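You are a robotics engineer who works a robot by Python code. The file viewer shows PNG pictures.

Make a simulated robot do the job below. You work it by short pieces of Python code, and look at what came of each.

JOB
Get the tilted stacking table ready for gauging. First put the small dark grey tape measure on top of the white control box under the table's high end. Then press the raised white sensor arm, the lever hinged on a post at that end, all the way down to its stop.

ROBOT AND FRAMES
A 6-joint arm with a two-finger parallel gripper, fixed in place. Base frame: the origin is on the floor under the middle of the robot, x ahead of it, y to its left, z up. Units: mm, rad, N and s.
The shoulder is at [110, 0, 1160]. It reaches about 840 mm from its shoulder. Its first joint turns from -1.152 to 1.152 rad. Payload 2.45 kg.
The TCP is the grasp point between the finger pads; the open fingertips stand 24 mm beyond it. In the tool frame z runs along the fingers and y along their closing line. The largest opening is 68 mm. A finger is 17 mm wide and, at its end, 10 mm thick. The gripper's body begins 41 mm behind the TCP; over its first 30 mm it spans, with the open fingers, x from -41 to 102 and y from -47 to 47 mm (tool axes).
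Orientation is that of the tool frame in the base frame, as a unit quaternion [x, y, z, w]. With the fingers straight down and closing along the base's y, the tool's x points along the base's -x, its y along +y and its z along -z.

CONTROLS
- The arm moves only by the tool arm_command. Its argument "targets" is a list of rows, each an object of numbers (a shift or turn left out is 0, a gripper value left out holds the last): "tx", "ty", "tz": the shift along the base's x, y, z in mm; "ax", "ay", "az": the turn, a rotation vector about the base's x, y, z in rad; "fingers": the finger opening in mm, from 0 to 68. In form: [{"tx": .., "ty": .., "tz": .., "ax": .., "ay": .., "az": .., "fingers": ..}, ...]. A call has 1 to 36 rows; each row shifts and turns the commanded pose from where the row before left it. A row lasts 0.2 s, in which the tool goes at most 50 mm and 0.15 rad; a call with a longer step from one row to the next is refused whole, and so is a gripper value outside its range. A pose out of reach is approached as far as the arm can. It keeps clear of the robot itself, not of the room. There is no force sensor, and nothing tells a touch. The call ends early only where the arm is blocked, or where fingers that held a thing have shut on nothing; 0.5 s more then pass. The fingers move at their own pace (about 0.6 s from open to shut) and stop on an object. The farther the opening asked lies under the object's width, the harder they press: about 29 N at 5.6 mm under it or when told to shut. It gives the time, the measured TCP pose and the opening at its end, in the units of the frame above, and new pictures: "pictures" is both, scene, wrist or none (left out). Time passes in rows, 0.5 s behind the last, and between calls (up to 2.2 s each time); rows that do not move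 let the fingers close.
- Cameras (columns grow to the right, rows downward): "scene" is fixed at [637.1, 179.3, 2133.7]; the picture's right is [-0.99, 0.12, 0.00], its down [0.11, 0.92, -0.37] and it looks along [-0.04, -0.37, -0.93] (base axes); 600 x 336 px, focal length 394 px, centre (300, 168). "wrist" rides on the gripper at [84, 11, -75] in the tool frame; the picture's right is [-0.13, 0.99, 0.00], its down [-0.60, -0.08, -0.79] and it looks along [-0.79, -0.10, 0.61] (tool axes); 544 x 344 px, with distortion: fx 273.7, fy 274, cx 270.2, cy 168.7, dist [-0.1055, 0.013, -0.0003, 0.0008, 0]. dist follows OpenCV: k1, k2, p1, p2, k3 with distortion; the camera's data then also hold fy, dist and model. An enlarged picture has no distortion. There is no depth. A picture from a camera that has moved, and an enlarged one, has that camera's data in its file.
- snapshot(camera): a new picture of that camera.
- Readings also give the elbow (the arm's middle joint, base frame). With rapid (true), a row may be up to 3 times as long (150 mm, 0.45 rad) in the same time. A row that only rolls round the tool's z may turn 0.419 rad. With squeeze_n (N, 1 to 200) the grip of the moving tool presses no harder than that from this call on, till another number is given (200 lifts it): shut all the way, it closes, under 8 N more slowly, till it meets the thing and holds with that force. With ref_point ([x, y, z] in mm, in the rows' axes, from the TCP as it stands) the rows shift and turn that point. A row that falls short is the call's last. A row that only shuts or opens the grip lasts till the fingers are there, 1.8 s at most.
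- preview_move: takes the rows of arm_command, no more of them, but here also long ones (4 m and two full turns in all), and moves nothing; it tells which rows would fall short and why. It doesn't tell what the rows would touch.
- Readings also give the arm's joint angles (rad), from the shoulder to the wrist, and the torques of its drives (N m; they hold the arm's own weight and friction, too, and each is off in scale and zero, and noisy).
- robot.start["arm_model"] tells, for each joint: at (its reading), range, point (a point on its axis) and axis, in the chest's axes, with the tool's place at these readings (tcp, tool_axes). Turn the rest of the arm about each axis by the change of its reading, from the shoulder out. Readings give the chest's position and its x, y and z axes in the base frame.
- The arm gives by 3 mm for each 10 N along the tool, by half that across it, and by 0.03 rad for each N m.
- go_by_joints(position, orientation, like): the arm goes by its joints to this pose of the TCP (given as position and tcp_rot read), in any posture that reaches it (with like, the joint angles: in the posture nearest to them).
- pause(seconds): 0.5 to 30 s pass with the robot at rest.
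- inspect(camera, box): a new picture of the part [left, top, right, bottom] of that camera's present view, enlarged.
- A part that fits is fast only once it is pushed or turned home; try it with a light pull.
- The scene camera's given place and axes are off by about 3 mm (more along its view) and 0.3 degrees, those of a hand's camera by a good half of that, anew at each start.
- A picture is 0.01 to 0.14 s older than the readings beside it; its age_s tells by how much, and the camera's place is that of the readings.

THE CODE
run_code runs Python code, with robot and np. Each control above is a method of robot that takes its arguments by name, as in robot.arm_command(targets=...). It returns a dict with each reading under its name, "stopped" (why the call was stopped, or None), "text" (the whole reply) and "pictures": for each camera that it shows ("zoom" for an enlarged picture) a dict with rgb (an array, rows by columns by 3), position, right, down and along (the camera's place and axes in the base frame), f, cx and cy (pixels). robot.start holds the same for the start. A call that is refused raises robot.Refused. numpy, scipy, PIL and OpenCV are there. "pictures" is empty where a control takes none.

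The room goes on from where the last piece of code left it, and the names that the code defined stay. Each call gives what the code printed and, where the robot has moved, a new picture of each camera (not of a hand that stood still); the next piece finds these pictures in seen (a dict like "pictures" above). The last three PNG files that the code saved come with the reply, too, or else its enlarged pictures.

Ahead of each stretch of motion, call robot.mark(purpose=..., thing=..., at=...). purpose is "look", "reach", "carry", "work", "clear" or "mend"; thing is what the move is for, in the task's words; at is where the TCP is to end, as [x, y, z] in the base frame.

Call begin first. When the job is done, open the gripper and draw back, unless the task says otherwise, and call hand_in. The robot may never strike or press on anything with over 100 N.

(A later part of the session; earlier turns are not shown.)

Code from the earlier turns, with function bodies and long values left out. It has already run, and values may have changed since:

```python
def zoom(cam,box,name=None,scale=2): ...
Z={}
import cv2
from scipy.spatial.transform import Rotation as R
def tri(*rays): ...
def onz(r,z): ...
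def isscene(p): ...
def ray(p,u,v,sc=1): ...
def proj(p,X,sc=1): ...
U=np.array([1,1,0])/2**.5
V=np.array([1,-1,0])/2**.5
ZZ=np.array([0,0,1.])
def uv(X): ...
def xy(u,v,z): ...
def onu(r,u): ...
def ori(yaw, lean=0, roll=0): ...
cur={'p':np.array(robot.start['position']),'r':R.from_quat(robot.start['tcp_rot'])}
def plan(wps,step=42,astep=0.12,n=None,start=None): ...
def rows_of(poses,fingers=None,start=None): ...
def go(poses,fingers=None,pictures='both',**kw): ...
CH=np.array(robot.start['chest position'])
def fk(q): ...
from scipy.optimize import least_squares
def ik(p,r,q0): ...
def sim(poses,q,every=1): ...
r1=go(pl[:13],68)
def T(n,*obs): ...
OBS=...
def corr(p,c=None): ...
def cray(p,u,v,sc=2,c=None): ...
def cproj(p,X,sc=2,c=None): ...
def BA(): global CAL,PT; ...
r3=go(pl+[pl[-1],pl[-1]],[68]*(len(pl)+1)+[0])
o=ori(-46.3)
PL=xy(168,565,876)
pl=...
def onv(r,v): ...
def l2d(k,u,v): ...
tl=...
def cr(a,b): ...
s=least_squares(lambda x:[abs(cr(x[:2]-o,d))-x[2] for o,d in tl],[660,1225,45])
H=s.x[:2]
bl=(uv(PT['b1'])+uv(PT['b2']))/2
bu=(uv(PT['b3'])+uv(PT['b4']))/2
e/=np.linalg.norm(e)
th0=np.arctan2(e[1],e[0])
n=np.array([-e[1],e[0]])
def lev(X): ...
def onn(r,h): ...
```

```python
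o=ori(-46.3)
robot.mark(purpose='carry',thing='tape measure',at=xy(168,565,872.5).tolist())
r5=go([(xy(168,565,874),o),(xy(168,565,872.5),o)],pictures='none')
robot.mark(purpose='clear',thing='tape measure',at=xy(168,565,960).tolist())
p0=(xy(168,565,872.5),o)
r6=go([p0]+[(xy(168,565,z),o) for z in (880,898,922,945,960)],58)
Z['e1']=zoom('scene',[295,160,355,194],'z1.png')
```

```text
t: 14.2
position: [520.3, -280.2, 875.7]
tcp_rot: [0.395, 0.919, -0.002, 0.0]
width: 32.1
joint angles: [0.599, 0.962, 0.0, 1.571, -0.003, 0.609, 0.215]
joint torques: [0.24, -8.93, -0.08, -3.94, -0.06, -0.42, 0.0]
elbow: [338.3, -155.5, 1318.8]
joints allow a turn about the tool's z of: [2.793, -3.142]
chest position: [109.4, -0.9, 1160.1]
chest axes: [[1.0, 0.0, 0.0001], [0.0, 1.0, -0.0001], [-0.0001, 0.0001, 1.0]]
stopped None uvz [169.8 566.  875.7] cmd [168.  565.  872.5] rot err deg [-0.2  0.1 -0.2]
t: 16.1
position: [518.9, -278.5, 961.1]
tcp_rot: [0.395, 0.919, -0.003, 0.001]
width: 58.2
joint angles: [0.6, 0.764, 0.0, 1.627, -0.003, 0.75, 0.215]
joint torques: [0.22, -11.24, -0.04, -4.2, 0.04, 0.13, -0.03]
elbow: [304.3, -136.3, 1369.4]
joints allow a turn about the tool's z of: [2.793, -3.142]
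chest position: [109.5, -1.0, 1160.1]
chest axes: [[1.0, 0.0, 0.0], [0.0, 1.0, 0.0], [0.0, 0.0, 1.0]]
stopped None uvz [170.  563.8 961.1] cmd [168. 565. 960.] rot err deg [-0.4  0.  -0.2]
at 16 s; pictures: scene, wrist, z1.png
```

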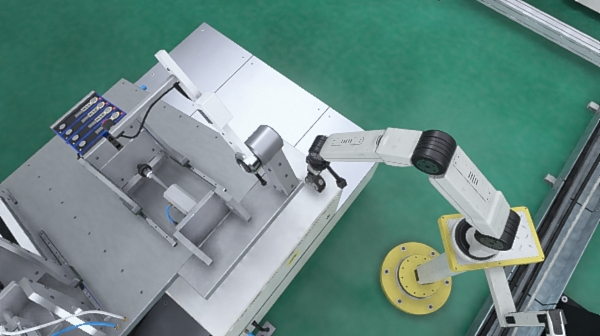

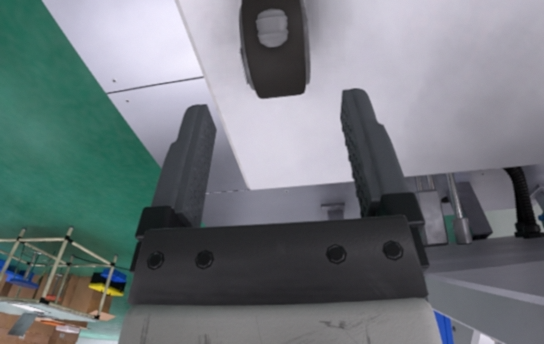

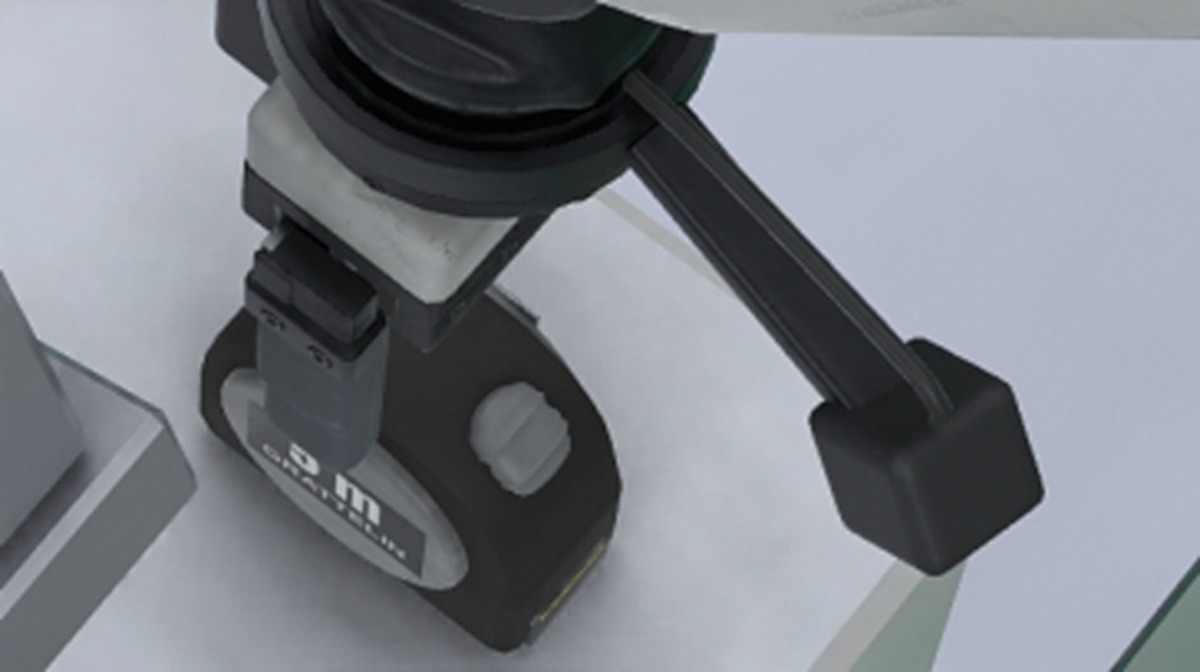

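```python
Rt=R.from_quat(r1['tcp_rot']);pt=np.array(r1['position'])
for p in [(258,438),(215,440),(195,444),(182,455),(140,575),(118,588),(76,690),(858,376),(890,370),(935,372),(950,388),(1000,497),(1022,506),(1088,660)]:
    o_,d_=cray(Z['a1'],*p);o_=Rt.inv().apply(o_-pt);d_=Rt.inv().apply(d_)
    print(p,o_+d_*(8.5-o_[0])/d_[0])
SH=CH
def lp(th,a,h,u=345):
    th=np.radians(th);return xy(u,H[0]+a*np.cos(th)-h*np.sin(th),H[1]+a*np.sin(th)+h*np.cos(th))
def nrm(th): th=np.radians(th);return -V*np.sin(th)+ZZ*np.cos(th)
TIP=np.array([[x,y,z] for x in(-7.5,7.5) for y,z in[(0,24),(6,24),(-6,24),(9,22),(-9,22),(10,18),(-10,18)]])
def press_pose(th,gap=0,a=160,pitch=27,yaw=-24):
    r=ori(yaw,90-pitch,-90);N=nrm(th)
    c=r.apply([0,0,17])
    depth=-(r.apply(TIP)-c)@N
    return lp(th,a,60+gap+depth.max())-c,r
q=np.array([0.35,1.,0,.6,0,.6,-1.5])
for th in (52,40,30,20,10,0,-10,-22,-28):
    p,r=press_pose(th);q,er=ik(p,r,q);pts=fk(q)[0]
    ax=np.array([uv(p+r.apply([0,0,-s])) for s in range(41,178,5)]+[uv(pts[5]+(pts[4]-pts[5])*s) for s in np.linspace(0,1,20)])
    print(th,uv(p),np.round(q,2).tolist(),'%.1f'%er,'wrist dist %.0f'%np.linalg.norm(pts[5]-SH),'axis to hinge %.0f'%np.linalg.norm(ax[:,1:]-H,axis=1).min())
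pre=press_pose(51.85,gap=30)
pl=plan([(xy(168,560,1040),ori(-43,2,-8)),(xy(190,555,1220),ori(-33,20,-45)),(xy(265,590,1380),ori(-26,48,-78)),pre],step=42,astep=.125)
print(len(pl),robot.preview_move(targets=rows_of(pl+[press_pose(t_) for t_ in (52,40,30,20,10,0,-10,-22)]))['text'])
q=sim(pl,r6['joint angles'],2)
```

```text
(258, 438) [  8.5 -35.4  25.1]
(215, 440) [  8.5 -41.   25.6]
(195, 444) [  8.5 -43.5  25.2]
(182, 455) [  8.5 -44.8  23.3]
(140, 575) [  8.5 -45.1   3.2]
(118, 588) [  8.5 -47.2   1.5]
(76, 690) [  8.5 -48.  -12.5]
(858, 376) [ 8.5 36.8 24.9]
(890, 370) [ 8.5 40.5 25.4]
(935, 372) [ 8.5 45.2 24.2]
(950, 388) [ 8.5 46.2 21.1]
(1000, 497) [ 8.5 46.8  3.1]
(1022, 506) [ 8.5 48.6  1.5]
(1088, 660) [  8.5  48.8 -18.2]
52 [ 339.6  689.7 1402.8] [0.37, 0.47, 0.0, 1.04, -0.09, 0.54, -1.47] 0.0 wrist dist 602 axis to hinge 196
40 [ 339.6  723.6 1390.4] [0.39, 0.59, 0.0, 0.87, -0.04, 0.58, -1.52] 0.0 wrist dist 622 axis to hinge 185
30 [ 339.6  749.6 1374.7] [0.41, 0.7, 0.0, 0.74, -0.01, 0.6, -1.56] 0.0 wrist dist 636 axis to hinge 176
20 [ 339.6  772.5 1354.9] [0.42, 0.81, 0.0, 0.62, 0.01, 0.61, -1.58] 0.0 wrist dist 646 axis to hinge 167
10 [ 339.6  791.6 1331.1] [0.44, 0.91, 0.0, 0.51, 0.03, 0.62, -1.6] 0.0 wrist dist 653 axis to hinge 155
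0 [ 339.6  806.3 1304. ] [0.44, 0.99, 0.0, 0.46, 0.04, 0.6, -1.62] 0.0 wrist dist 656 axis to hinge 138
-10 [ 339.6  816.1 1275.4] [0.45, 1.03, 0.0, 0.46, 0.05, 0.55, -1.63] 0.0 wrist dist 656 axis to hinge 118
-22 [ 339.6  821.2 1239.5] [0.45, 1.03, 0.0, 0.56, 0.07, 0.45, -1.65] 0.0 wrist dist 650 axis to hinge 89
-28 [ 339.6  821.  1221.4] [0.45, 1.03, 0.0, 0.62, 0.08, 0.4, -1.66] 0.0 wrist dist 646 axis to hinge 73
22 every row is in reach
0 tcp [168.  564.3 970.3] q [0.6, 0.74, 0.0, 1.63, -0.0, 0.76, 0.19] e 0.0 elb [ 120.1  309.2 1374.4] wr [ 167.9  563.8 1147.3]
2 tcp [ 168.   560.9 1022.1] q [0.6, 0.62, 0.0, 1.66, -0.0, 0.84, 0.07] e 0.0 elb [ 115.6  282.4 1400.8] wr [ 167.8  556.6 1199.1]
4 tcp [ 169.6  558.1 1089.5] q [0.59, 0.47, 0.0, 1.67, -0.01, 0.91, -0.16] e 0.0 elb [ 109.7  245.2 1428.8] wr [ 168.5  542.9 1265.8]
6 tcp [ 174.8  556.4 1138.6] q [0.58, 0.37, 0.0, 1.68, -0.02, 0.92, -0.38] e 0.0 elb [ 105.6  215.5 1445.6] wr [ 171.1  526.6 1313. ]
8 tcp [ 182.5  555.3 1182.8] q [0.56, 0.28, 0.0, 1.68, -0.01, 0.91, -0.59] e 0.0 elb [ 101.8  189.  1457.2] wr [ 174.2  509.3 1353.5]
10 tcp [ 192.5  555.2 1231.6] q [0.54, 0.19, 0.0, 1.66, -0.01, 0.91, -0.8] e 0.0 elb [  98.   164.3 1465.6] wr [ 178.6  492.  1396.4]
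12 tcp [ 207.9  560.  1282.1] q [0.52, 0.14, 0.0, 1.61, -0.01, 0.89, -0.98] e 0.0 elb [  95.8  147.  1470.1] wr [ 187.   477.5 1437.3]
14 tcp [ 229.3  570.2 1329.3] q [0.48, 0.11, 0.0, 1.54, -0.02, 0.84, -1.15] e 0.0 elb [  96.   139.6 1471.6] wr [ 199.2  468.2 1470.8]
16 tcp [ 257.4  585.6 1371.5] q [0.44, 0.13, 0.0, 1.46, -0.02, 0.76, -1.29] e 0.0 elb [  99.9  142.2 1470.8] wr [ 216.9  465.2 1494.8]
18 tcp [ 299.6  622.2 1404. ] q [0.38, 0.23, 0.0, 1.3, -0.07, 0.64, -1.39] e 0.0 elb [ 115.9  170.3 1462. ] wr [ 249.4  485.  1504. ]
20 tcp [ 332.8  659.1 1418.7] q [0.35, 0.36, 0.0, 1.13, -0.11, 0.58, -1.43] e 0.0 elb [ 135.1  204.8 1446. ] wr [ 277.3  513.4 1502.4]
21 tcp [ 339.6  666.5 1421.3] q [0.35, 0.39, 0.0, 1.09, -0.12, 0.57, -1.44] e 0.0 elb [ 139.3  212.  1441.8] wr [ 283.   519.3 1501.6]
at 16 s; pictures: scene, wrist
```

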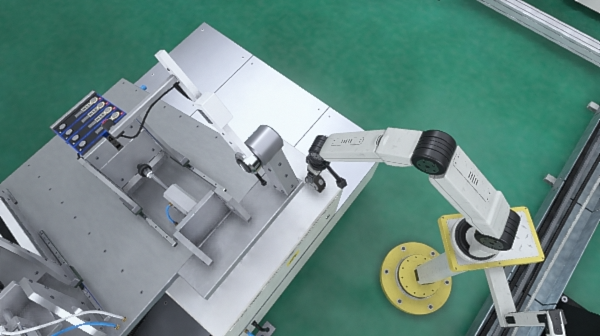

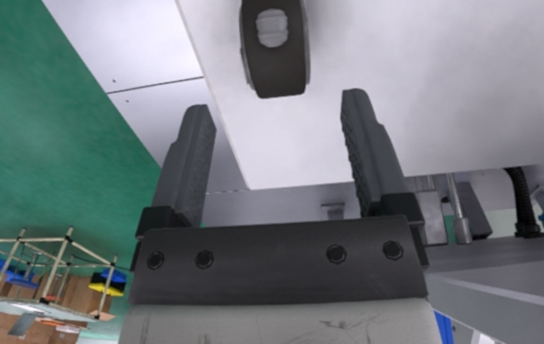

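```python
robot.mark(purpose='reach',thing='white sensor arm',at=pre[0].tolist())
r7=go(pl,0)
Z['f1']=zoom('wrist',[0,0,544,344],'z1.png')
Z['f2']=zoom('scene',[130,40,330,190],'z2.png')
```

```text
t: 21.0
position: [711.2, -229.9, 1422.3]
tcp_rot: [-0.465, 0.714, -0.439, 0.285]
width: 0.0
joint angles: [0.349, 0.393, 0.0, 1.087, -0.115, 0.565, -1.443]
joint torques: [-0.12, -9.97, -0.05, -6.27, -0.13, -0.69, -0.02]
elbow: [251.8, -51.1, 1443.1]
joints allow a turn about the tool's z of: [4.363, -1.571]
chest position: [109.5, -1.0, 1160.1]
chest axes: [[1.0, 0.0, 0.0], [0.0, 1.0, 0.0], [0.0, 0.0, 1.0]]
stopped None uvz [ 340.3  665.5 1422.3] cmd [ 339.6  666.5 1421.3] rot err deg [-0.1 -0.1  0.1]
at 21 s; pictures: scene, wrist, z1.png, z2.png
```

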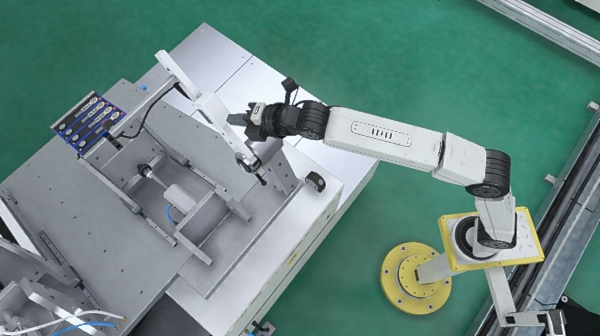

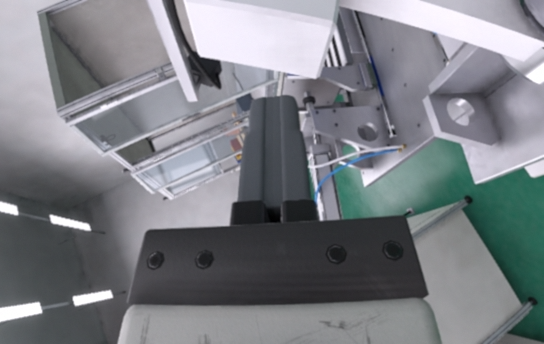

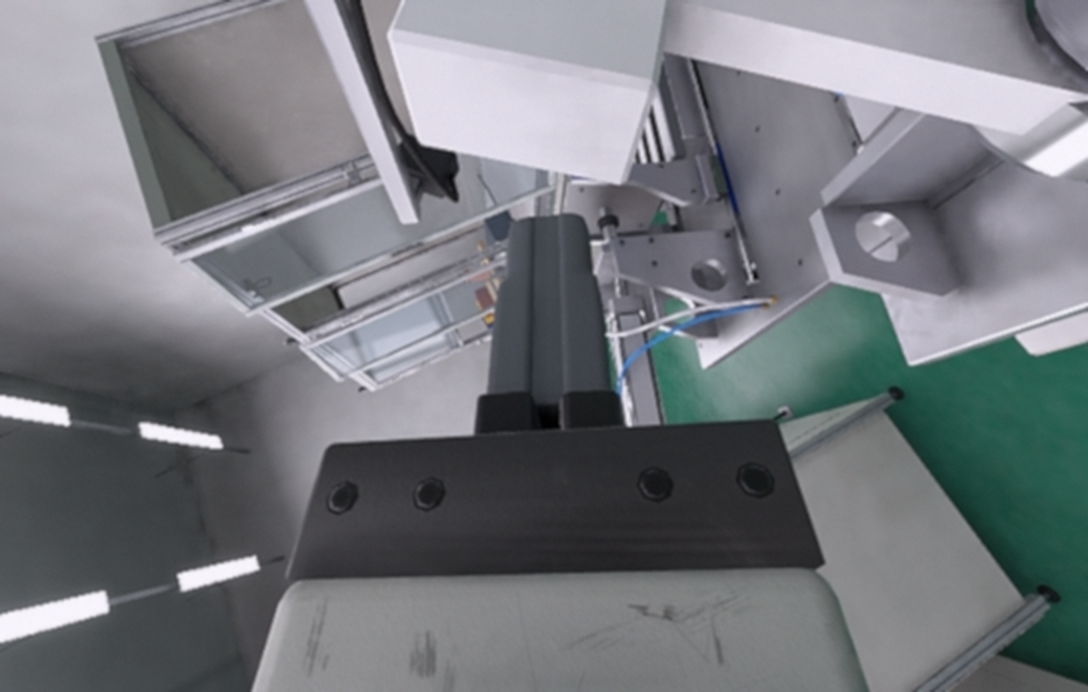

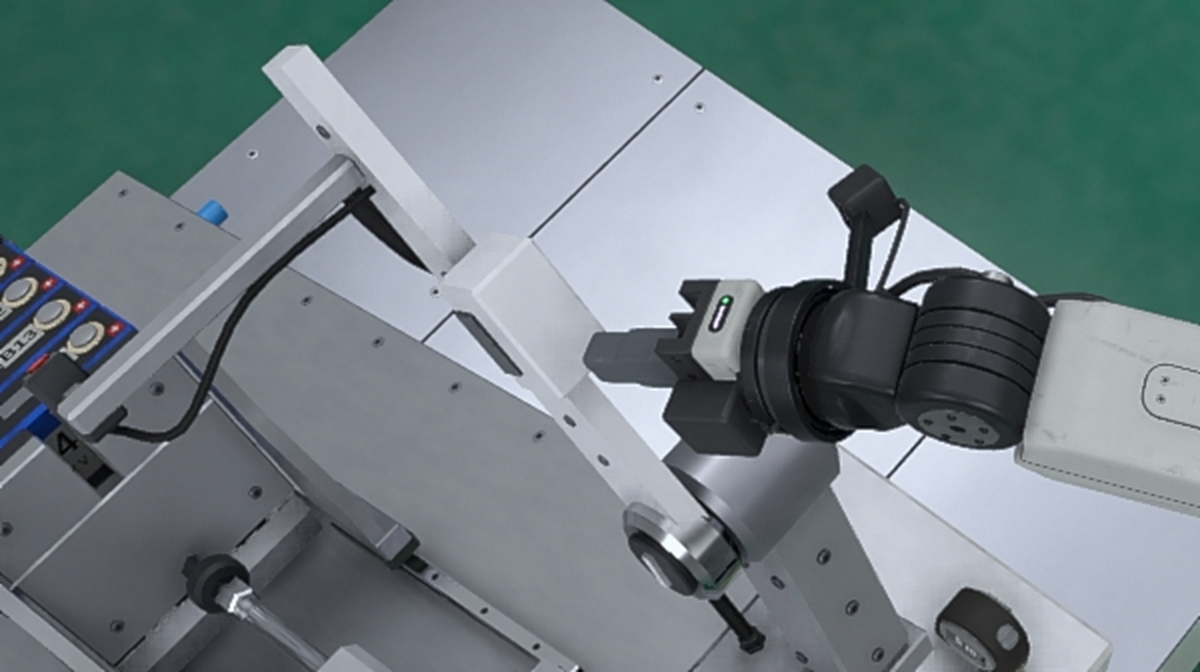

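```python
for k,p in [('b3',(391,36)),('b1',(650,86)),('b2',(624,180)),('b4',(420,144))]:
    print(k,cproj(Z['f1'],PT[k])[0],p); OBS[k].append(('f1',)+p)
OBS['root+']=[('f1',1020,134),('s6',514,246)];OBS['root-']=[('f1',1066,102),('s6',562,201)]
OBS['barend']=[('f1',405,222),('s3',20,565)]
OBS['pc2'].append(('f1',910,363))
BA()
tl=[l2d('w3',365,82),l2d('w3',505,125),l2d('w3',297,230),l2d('w3',455,266),l2d('s2',470,102),l2d('s2',360,216),l2d('s2',623,240),l2d('s2',503,372)]
s=least_squares(lambda x:[abs(cr(x[:2]-o,d))-x[2] for o,d in tl],[660,1225,45]);print(s.x,s.fun)
for k in ['b1','b2','b3','b4','root+','root-','barend']: print(k,lev(PT[k]))
for p in [(1024,3),(1035,40),(1060,68),(1086,84)]:
    x=uv(onu(cray(Z['f1'],*p),322));print(x,np.linalg.norm(x[1:]-H))
```

```text
b3 [383.   51.5] (391, 36)
b1 [642.4  95.2] (650, 86)
b2 [614.3 187.6] (624, 180)
b4 [417.5 152.7] (420, 144)
[0.93, 0.01, 0.57, 0.37, 0.35, -0.18, -1.94, -0.46, 1.82, 0.04, -0.11, 0.01] rms 0.696503246086226
post1 [ 287.3  570.9 1067.7] [2.1, 1.1, 0.6]
post2 [ 286.7  591.7 1117.1] [0.4, 0.2]
post3 [ 286.6  611.4 1168.6] [0.7, 0.5, 0.8]
d1 [-258.2 1278.5  480. ] [0.3, 0.2]
d2 [-258.3 1341.6  480. ] [0.4, 0.2]
d4 [ 100.8 1626.3  480. ] [1.8, 0.4]
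d5 [ 101.9 1342.3  480. ] [0.5, 0.2]
d6 [-257.6  790.   479.9] [0.6, 0.6, 0.9]
doorend [708.3 484.2 799.1] [0.1, 0.0]
brass [708.  481.2 401.7] [1.4, 0.4]
st1 [433.9 481.7 733.5] [1.9, 11.2, 3.6, 0.6]
st2 [364.  481.8 734.4] [1.1, 0.5]
st3 [362.8 481.6 668.8] [2.3, 3.0, 11.5]
st4 [435.1 483.3 663.5] [2.1, 1.0]
pc1 [ 250.6  561.4 1048.5] [1.7, 1.4, 2.0]
pc1l [ 250.6  554.5 1030.2] [1.1, 0.2, 0.7]
pc2 [ 668.1  562.5 1046.7] [1.8, 0.1, 1.2]
pc2l [ 668.4  556.4 1024. ] [0.3, 0.1]
b1 [ 324.9  702.5 1373.9] [1.5, 0.3, 0.7]
b2 [ 362.7  703.2 1372.6] [1.0, 0.7, 1.2]
b3 [ 324.9  745.1 1426. ] [1.9, 0.1, 0.9]
b4 [ 363.2  745.2 1426. ] [2.7, 1.0, 1.5]
boxc [104.  490.1 831.6] [0.6, 0.4]
boxfar [103.7 782.9 831.6] [1.9, 1.8]
doorc [139.2 483.9 798.9] [1.9, 1.5]
button [-35.4 483.8 542.7] [0.8, 0.7, 0.1]
d7 [-256.3  510.9  480. ] [1.9, 1.7, 0.5]
root+ [ 348.8  654.4 1257. ] [0.2, 0.2]
root- [ 336.4  653.9 1255.9] [0.5, 0.5]
barend [ 524.1  835.5 1438. ] [2.5, 1.0]
[ 662.  1224.3   39. ] [-1.6  1.   0.7 -1.2 -0.1  0.6  0.5  0. ]
b1 [324.9 142.3  58.2]
b2 [362.7 141.7  56.9]
b3 [324.9 209.6  57. ]
b4 [363.2 209.7  56.9]
root+ [348.8  20.6  23.9]
root- [336.4  19.5  23.6]
barend [524.1 274.9  -6.8]
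[ 322.   681.  1266.1] 45.0758661675929
[ 322.   669.6 1274.2] 49.08930896029351
[ 322.   659.5 1275.8] 49.86189583006727
[ 322.   652.6 1273.8] 48.49471471966497
at 21 s; pictures: none, as the robot has not moved
```

```python
H=s.x[:2]
def lp(th,a,h,u=344):
    th=np.radians(th);return xy(u,H[0]+a*np.cos(th)-h*np.sin(th),H[1]+a*np.sin(th)+h*np.cos(th))
pl=[press_pose(51.3,gap=g) for g in (20,9,1)]+[press_pose(t_) for t_ in (49,46,42,38,34,30,26,22,18,15,12,10)]
robot.mark(purpose='work',thing='white sensor arm',at=press_pose(-22)[0].tolist())
r8=go(pl,0)
Z['g1']=zoom('wrist',[0,0,544,344],'z1.png')
Z['g2']=zoom('scene',[80,40,300,190],'z2.png')
```

```text
t: 24.4
position: [800.2, -320.7, 1330.5]
tcp_rot: [-0.464, 0.714, -0.44, 0.286]
width: 0.0
joint angles: [0.44, 0.916, 0.0, 0.504, 0.033, 0.62, -1.609]
joint torques: [1.08, -13.15, -0.1, -6.04, -0.06, -0.47, -0.05]
elbow: [350.0, -114.4, 1328.3]
joints allow a turn about the tool's z of: [4.538, -1.396]
chest position: [109.5, -1.0, 1160.1]
chest axes: [[1.0, 0.0, 0.0], [0.0, 1.0, 0.0], [0.0, 0.0, 1.0]]
stopped None uvz [ 339.1  792.6 1330.5] cmd [ 338.6  793.1 1329.4] rot err deg [-0.1 -0.3  0. ]
at 24 s; pictures: scene, wrist, z1.png, z2.png
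```

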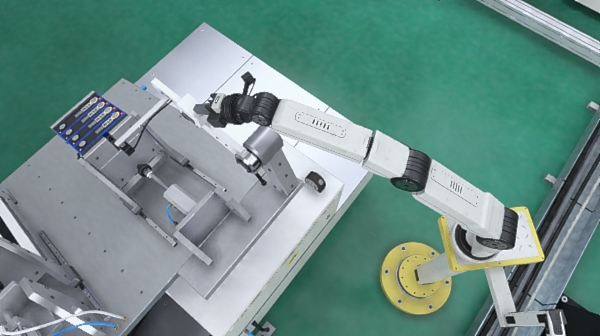

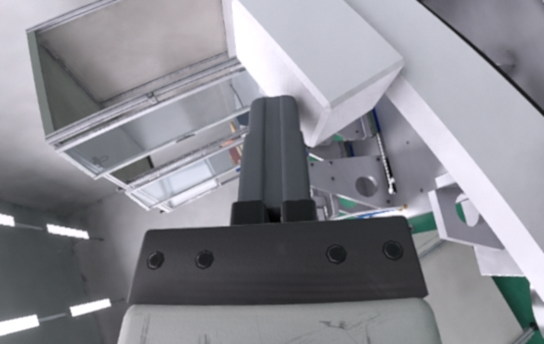

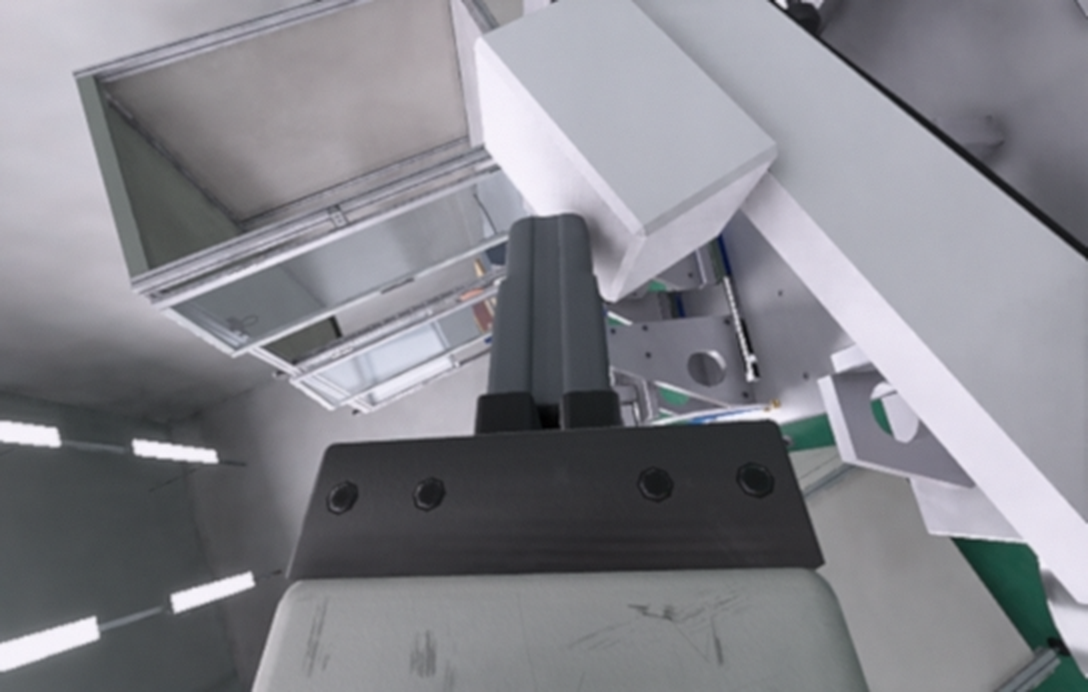

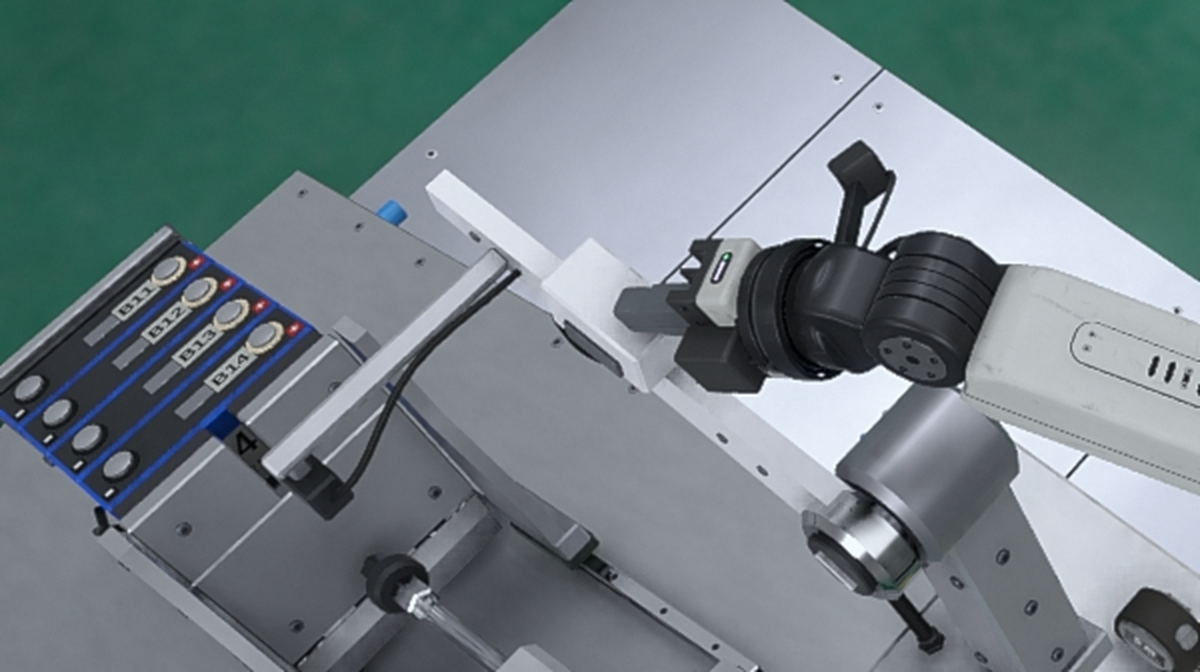

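```python
def ang(k,pairs):
    def f(x):
        out=[]
        for X,p in pairs:
            c=xy(0,*H);Y=R.from_rotvec(-U*np.radians(x[0]-51.3)).apply(X-c)+c
            out+=list(cproj(Z[k],Y)[0]-p)
        return out
    s_=least_squares(f,[10.]);return np.round(s_.x,2).tolist(),s_.fun
print(ang('g1',[(PT['b1'],(640,236)),(PT['b2'],(612,301)),(PT['b3'],(478,40))]))
robot.mark(purpose='work',thing='white sensor arm',at=press_pose(-22)[0].tolist())
th=10
def step(t1):
    global th
    poses=[press_pose((th+t1)/2),press_pose(t1)]
    res=robot.arm_command(targets=rows_of(poses));cur['p'],cur['r']=poses[-1];th=t1
    lag=(np.array(res['position'])-cur['p'])@nrm(th)
    print(th,'lag %.1f'%lag,res['stopped'],res['joint torques'],uv(res['position']))
    return lag,res
for t1 in (6,2,-2,-6,-10,-13.5,-17,-20,-22.5):
    lag,res=step(t1)
    if lag>2.6 or res['stopped'] or res['joint torques'][5]>1.2: break
Z['h1']=zoom('wrist',[0,0,544,344],'z1.png')
Z['h2']=zoom('scene',[80,60,300,210],'z2.png')
```

```text
([8.07], array([5. , 0.6, 6.2, 2. , 1.6, 6. ]))
6 lag 0.6 None [0.25, -13.69, 0.01, -6.24, 0.04, -0.59, -0.08] [ 338.7  798.3 1319.4]
2 lag -0.2 None [0.59, -13.48, 0.02, -5.57, -0.05, -0.57, -0.08] [ 339.6  804.3 1307.7]
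-2 lag -0.6 None [-0.18, -13.45, -0.02, -5.95, -0.02, -0.41, -0.03] [ 339.   810.5 1296.1]
-6 lag -0.6 None [-0.12, -13.73, 0.01, -6.17, 0.02, -0.48, -0.05] [ 340.5  814.1 1284.8]
-10 lag 3.0 None [0.87, -11.21, -0.07, -4.43, 0.0, -0.16, -0.14] [ 340.   816.7 1276.9]
at 29 s; pictures: scene, wrist, z1.png, z2.png
```

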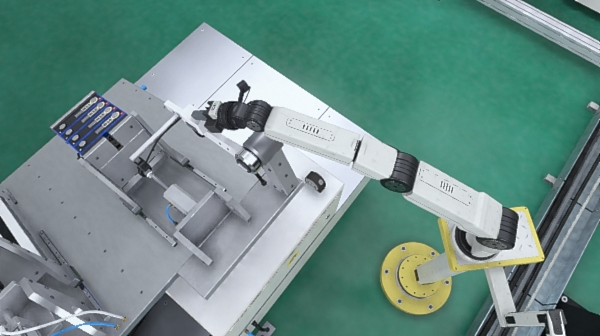

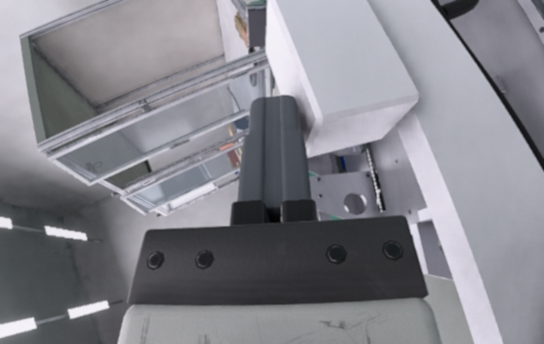

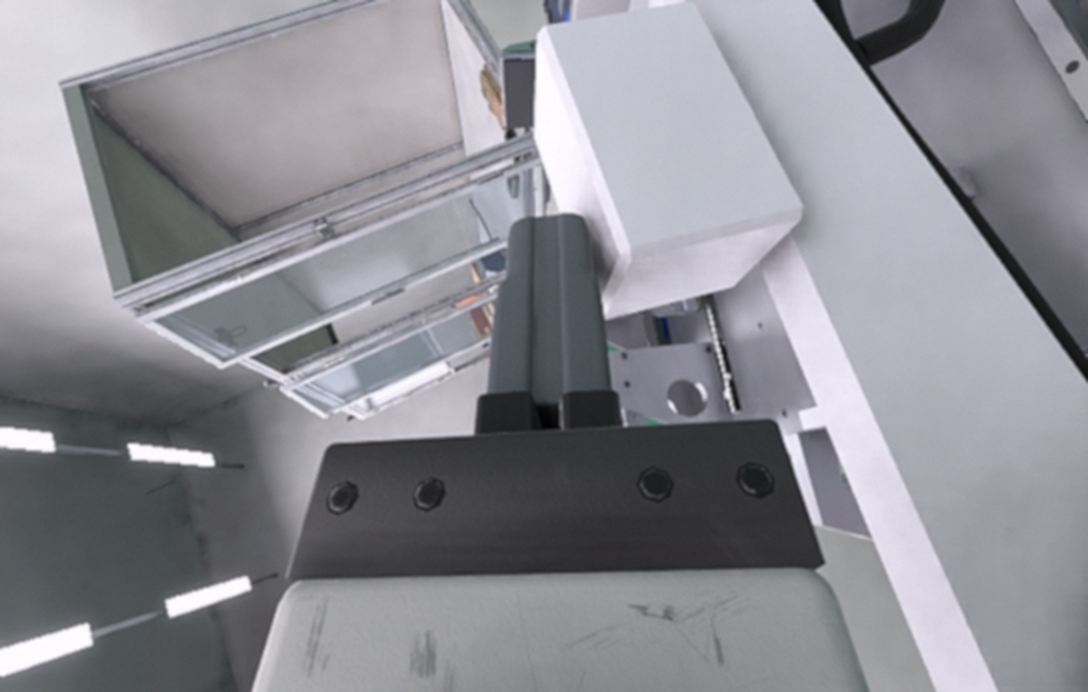

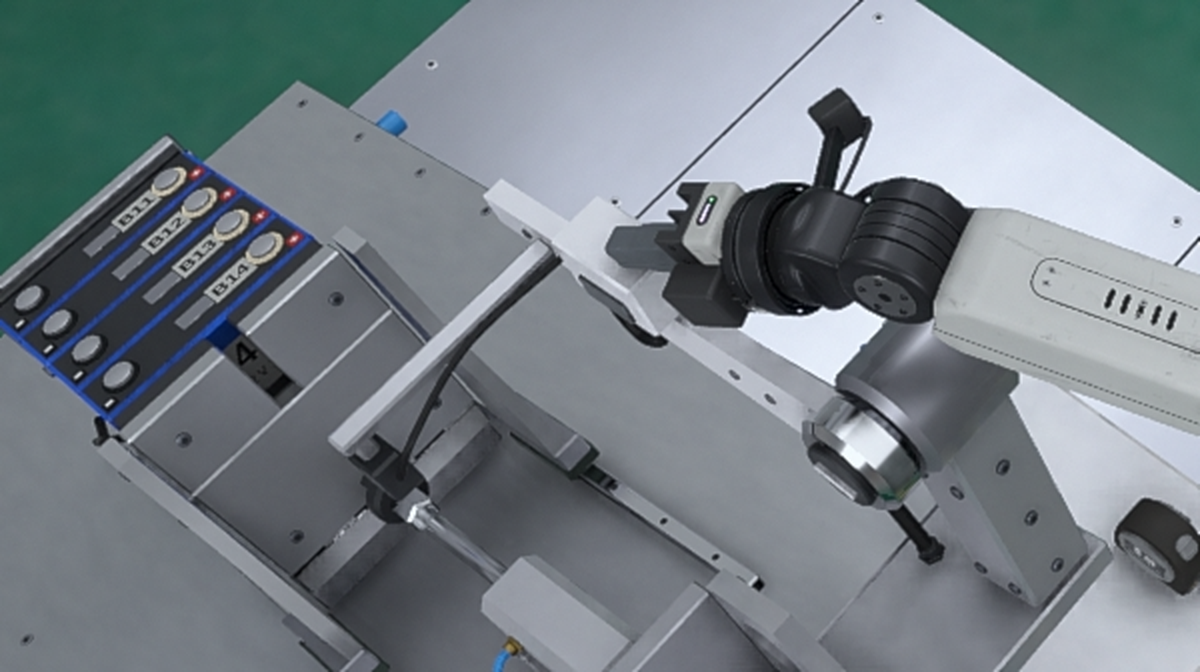

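```python
print(ang('h1',[(PT['b1'],(626,252)),(PT['b2'],(605,320)),(PT['b3'],(540,30))]))
Z['h3']=zoom('scene',[125,85,215,155],'z2.png')
lag,res=step(-12.2)
Z['i1']=zoom('wrist',[0,0,544,344],'z1.png')
Z['i3']=zoom('scene',[125,85,215,155],'z3.png')
```

```text
([-10.25], array([ 7.9, 10.5,  4.5,  5.1,  3. ,  6.1]))
-12.2 lag 8.4 None [1.02, -6.6, 0.04, -1.51, -0.1, 0.61, -0.15] [ 339.9  816.4 1276.3]
at 30 s; pictures: scene, wrist, z2.png, z1.png, z3.png
```

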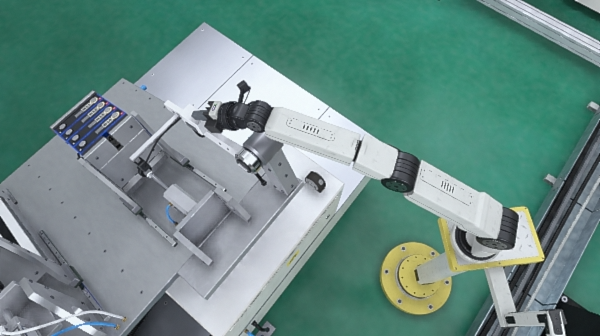

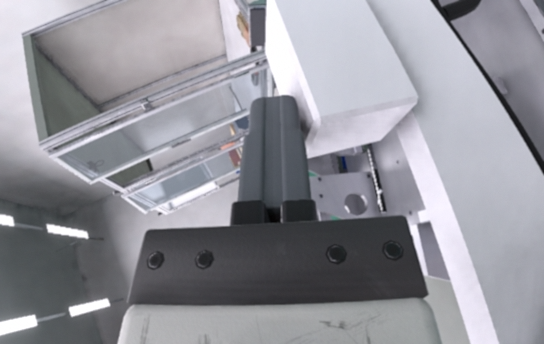

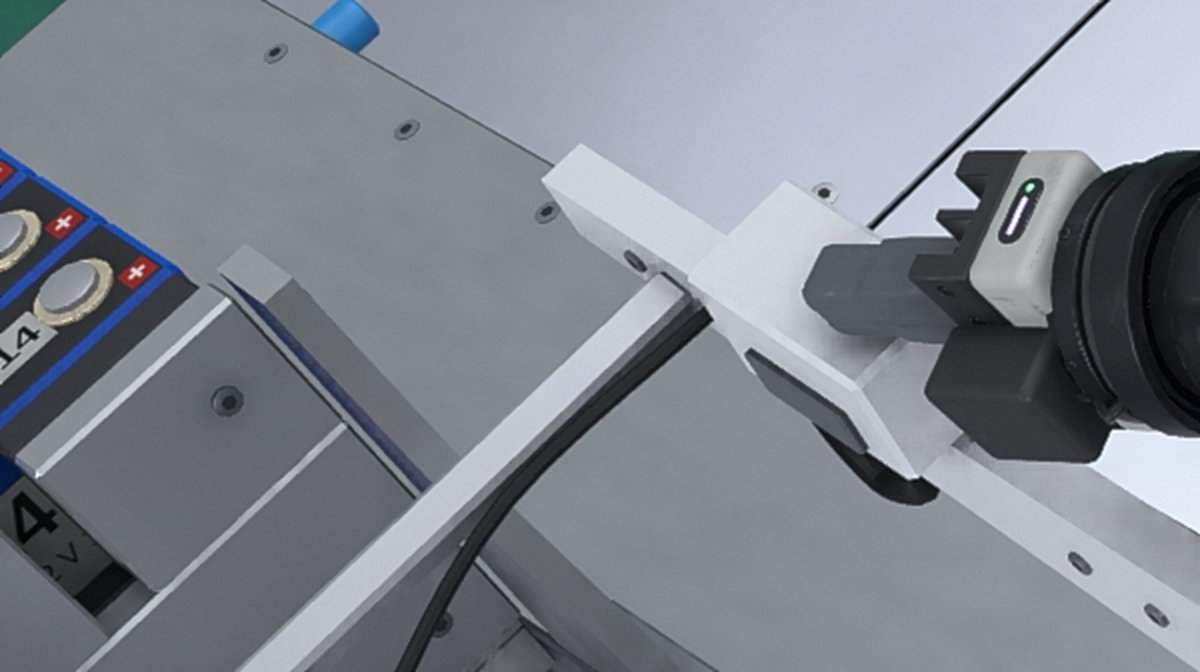

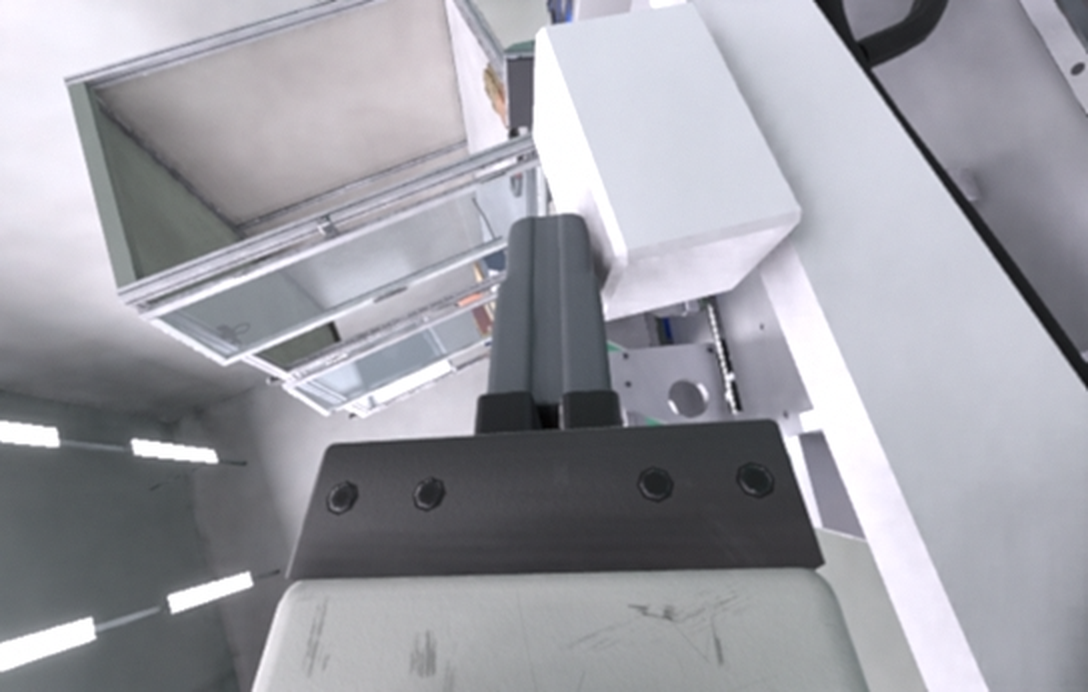

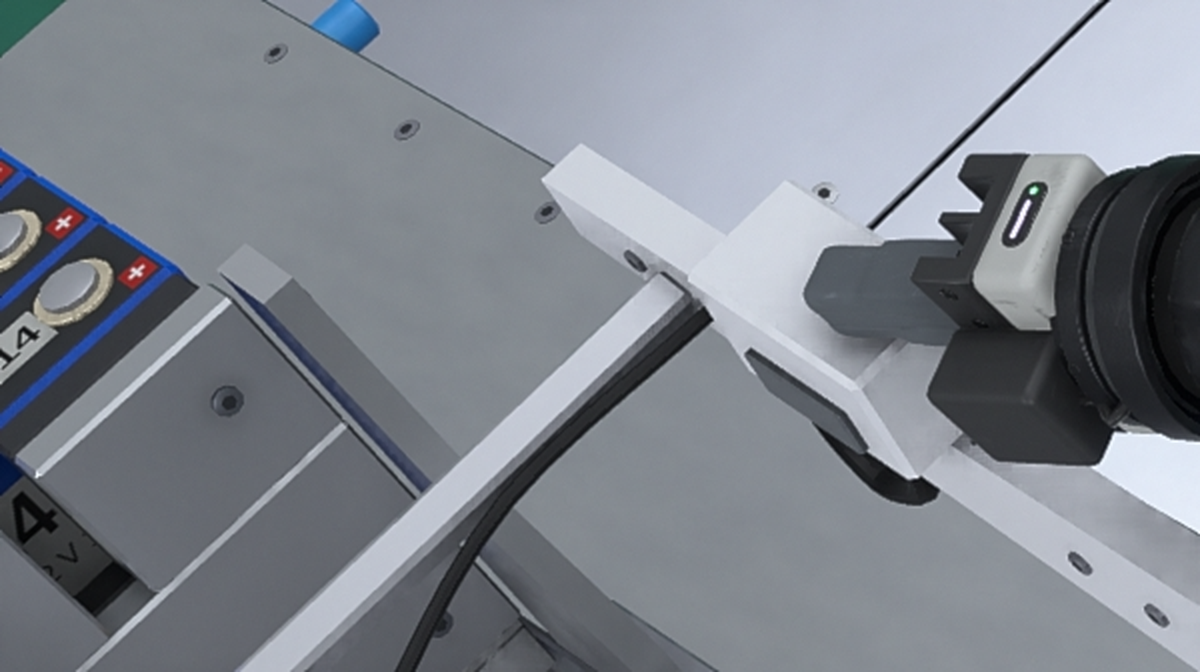

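```python
lag,res=step(-16.5)
Z['j3']=zoom('scene',[125,85,215,155],'z3.png')
def shift(a,b,box):
    A=cv2.cvtColor(Z[a]['rgb'],cv2.COLOR_RGB2GRAY).astype(np.float32);B=cv2.cvtColor(Z[b]['rgb'],cv2.COLOR_RGB2GRAY).astype(np.float32)
    x0,y0,x1,y1=box;Wm=np.eye(2,3,dtype=np.float32)
    return np.round(cv2.findTransformECC(A[y0:y1,x0:x1],B[y0:y1,x0:x1],Wm,cv2.MOTION_TRANSLATION)[1][:,2],2).tolist()
print(shift('h3','j3',(300,115,335,145)),shift('h3','j3',(278,62,310,95)))
```

```text
-16.5 lag 17.8 None [2.52, 3.66, -0.02, 4.17, -0.33, 1.85, -0.16] [ 340.9  816.4 1274.4]
[0.0, 0.009999999776482582] [0.029999999329447746, -0.03999999910593033]
at 30 s; pictures: scene, wrist, z3.png
```

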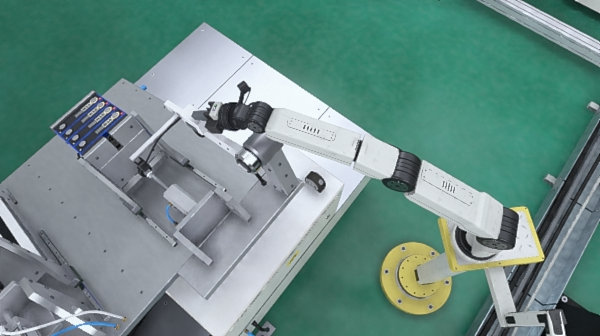

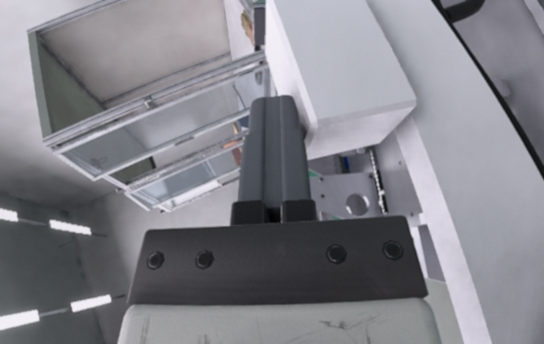

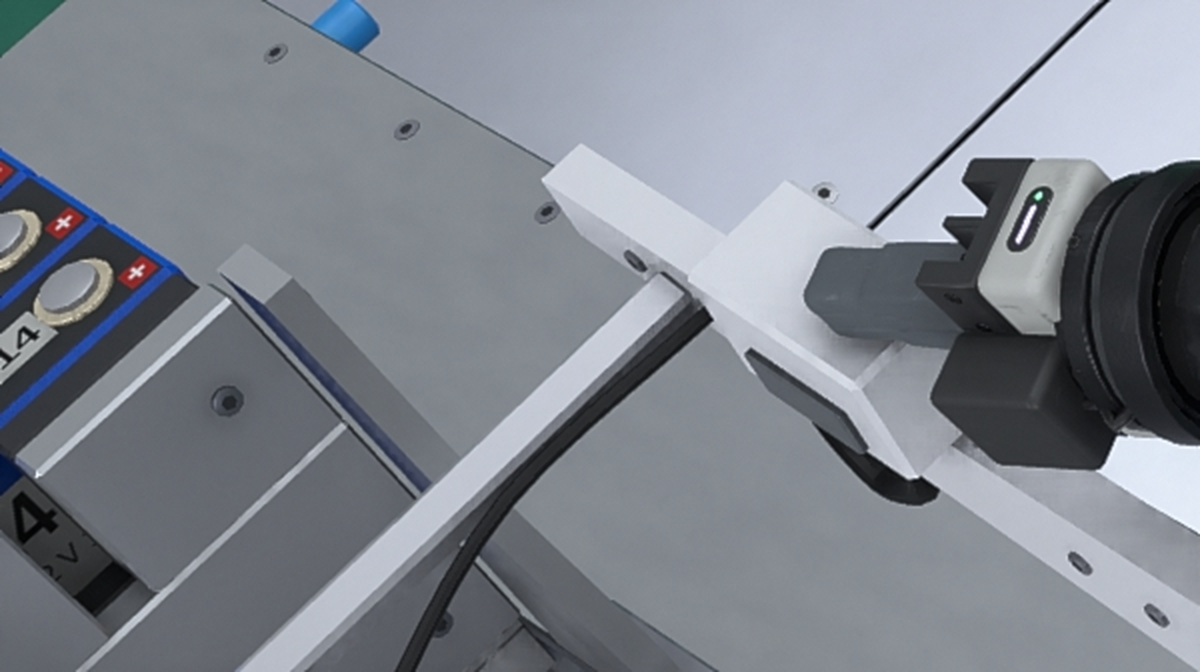

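```python
r_=cur['r'];END=xy(300,630,1400)
up=[press_pose(-13),press_pose(-9),press_pose(-9,gap=16)]
st={'p':up[-1][0],'r':r_}
way=[(xy(337,808,1318),r_),(xy(332,780,1345),r_),(xy(324,742,1367),r_),(xy(315,702,1383),r_),(xy(308,666,1393),r_),(xy(303,642,1398),r_),(END,r_)]
pl=up+way
print(robot.preview_move(targets=rows_of(pl))['text'])
robot.mark(purpose='clear',thing='white sensor arm',at=END.tolist())
r9=go(pl,[0]*5+[68]*5)
Z['k3']=zoom('scene',[125,85,215,155],'z1.png')
print(shift('h3','k3',(300,115,335,145)),shift('h3','k3',(278,62,310,95)))
Z['k4']=zoom('scene',[280,150,360,210],'z2.png')
```

```text
every row is in reach
t: 33.8
position: [657.9, -232.8, 1399.9]
tcp_rot: [-0.464, 0.713, -0.441, 0.285]
width: 67.5
joint angles: [0.396, 0.204, 0.0, 1.407, -0.047, 0.424, -1.52]
joint torques: [0.53, -8.38, -0.09, -6.04, 0.09, -0.74, -0.11]
elbow: [191.9, -36.9, 1466.2]
joints allow a turn about the tool's z of: [4.538, -1.396]
chest position: [110.3, 0.2, 1161.5]
chest axes: [[1.0, 0.0, 0.0], [0.0, 1.0, 0.0], [0.0, 0.0, 1.0]]
stopped None uvz [ 300.6  629.8 1399.9] cmd [ 300.  630. 1400.] rot err deg [-0.3 -0.3  0. ]
[0.019999999552965164, 0.0] [0.029999999329447746, -0.0]
at 34 s; pictures: scene, wrist, z1.png, z2.png
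```

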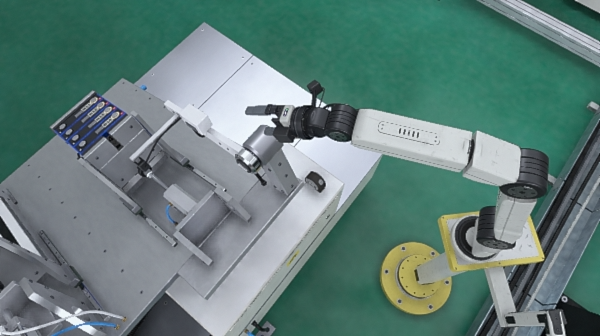

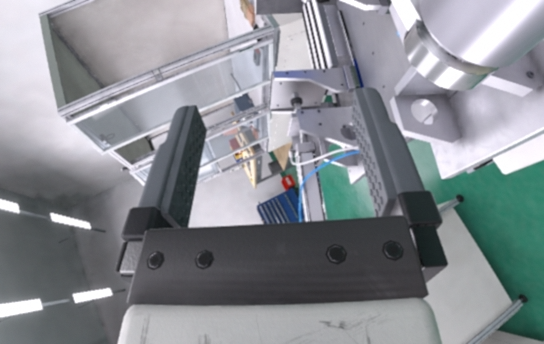

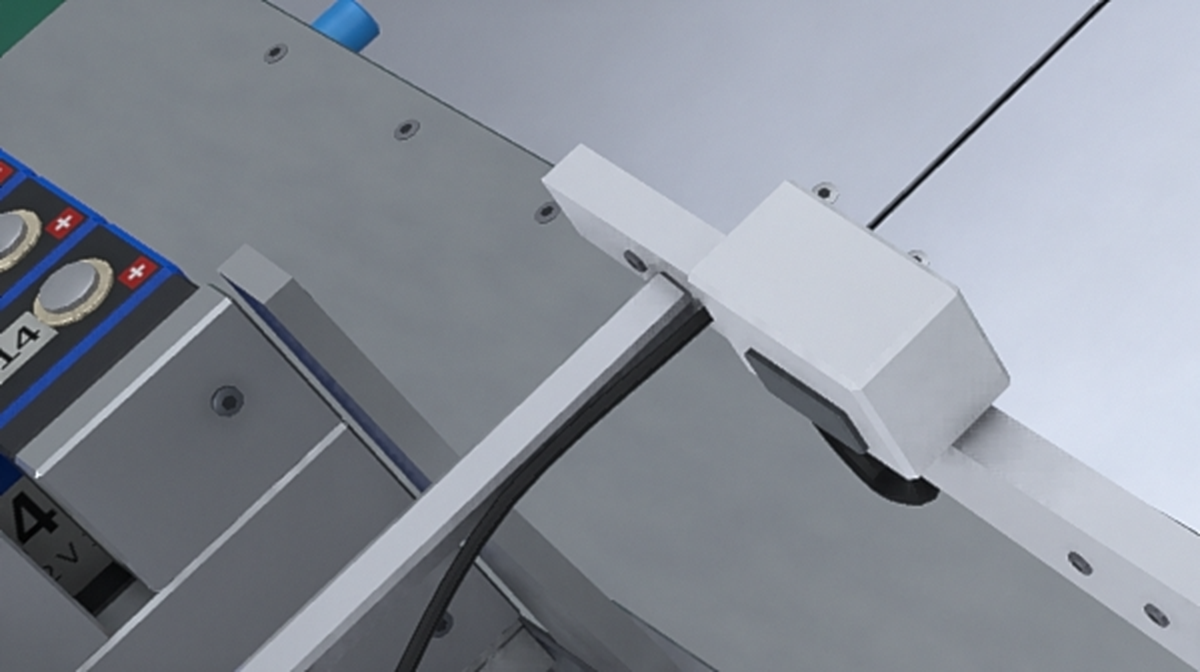

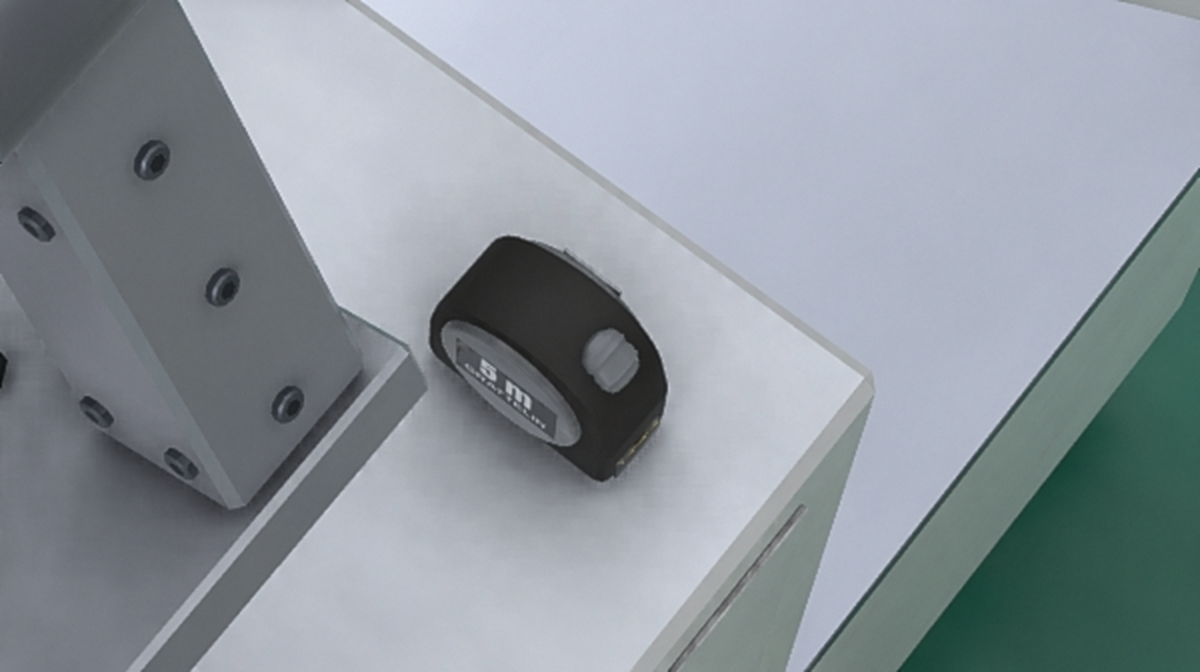

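Request:
hand_in()

```text
Handed in.
```

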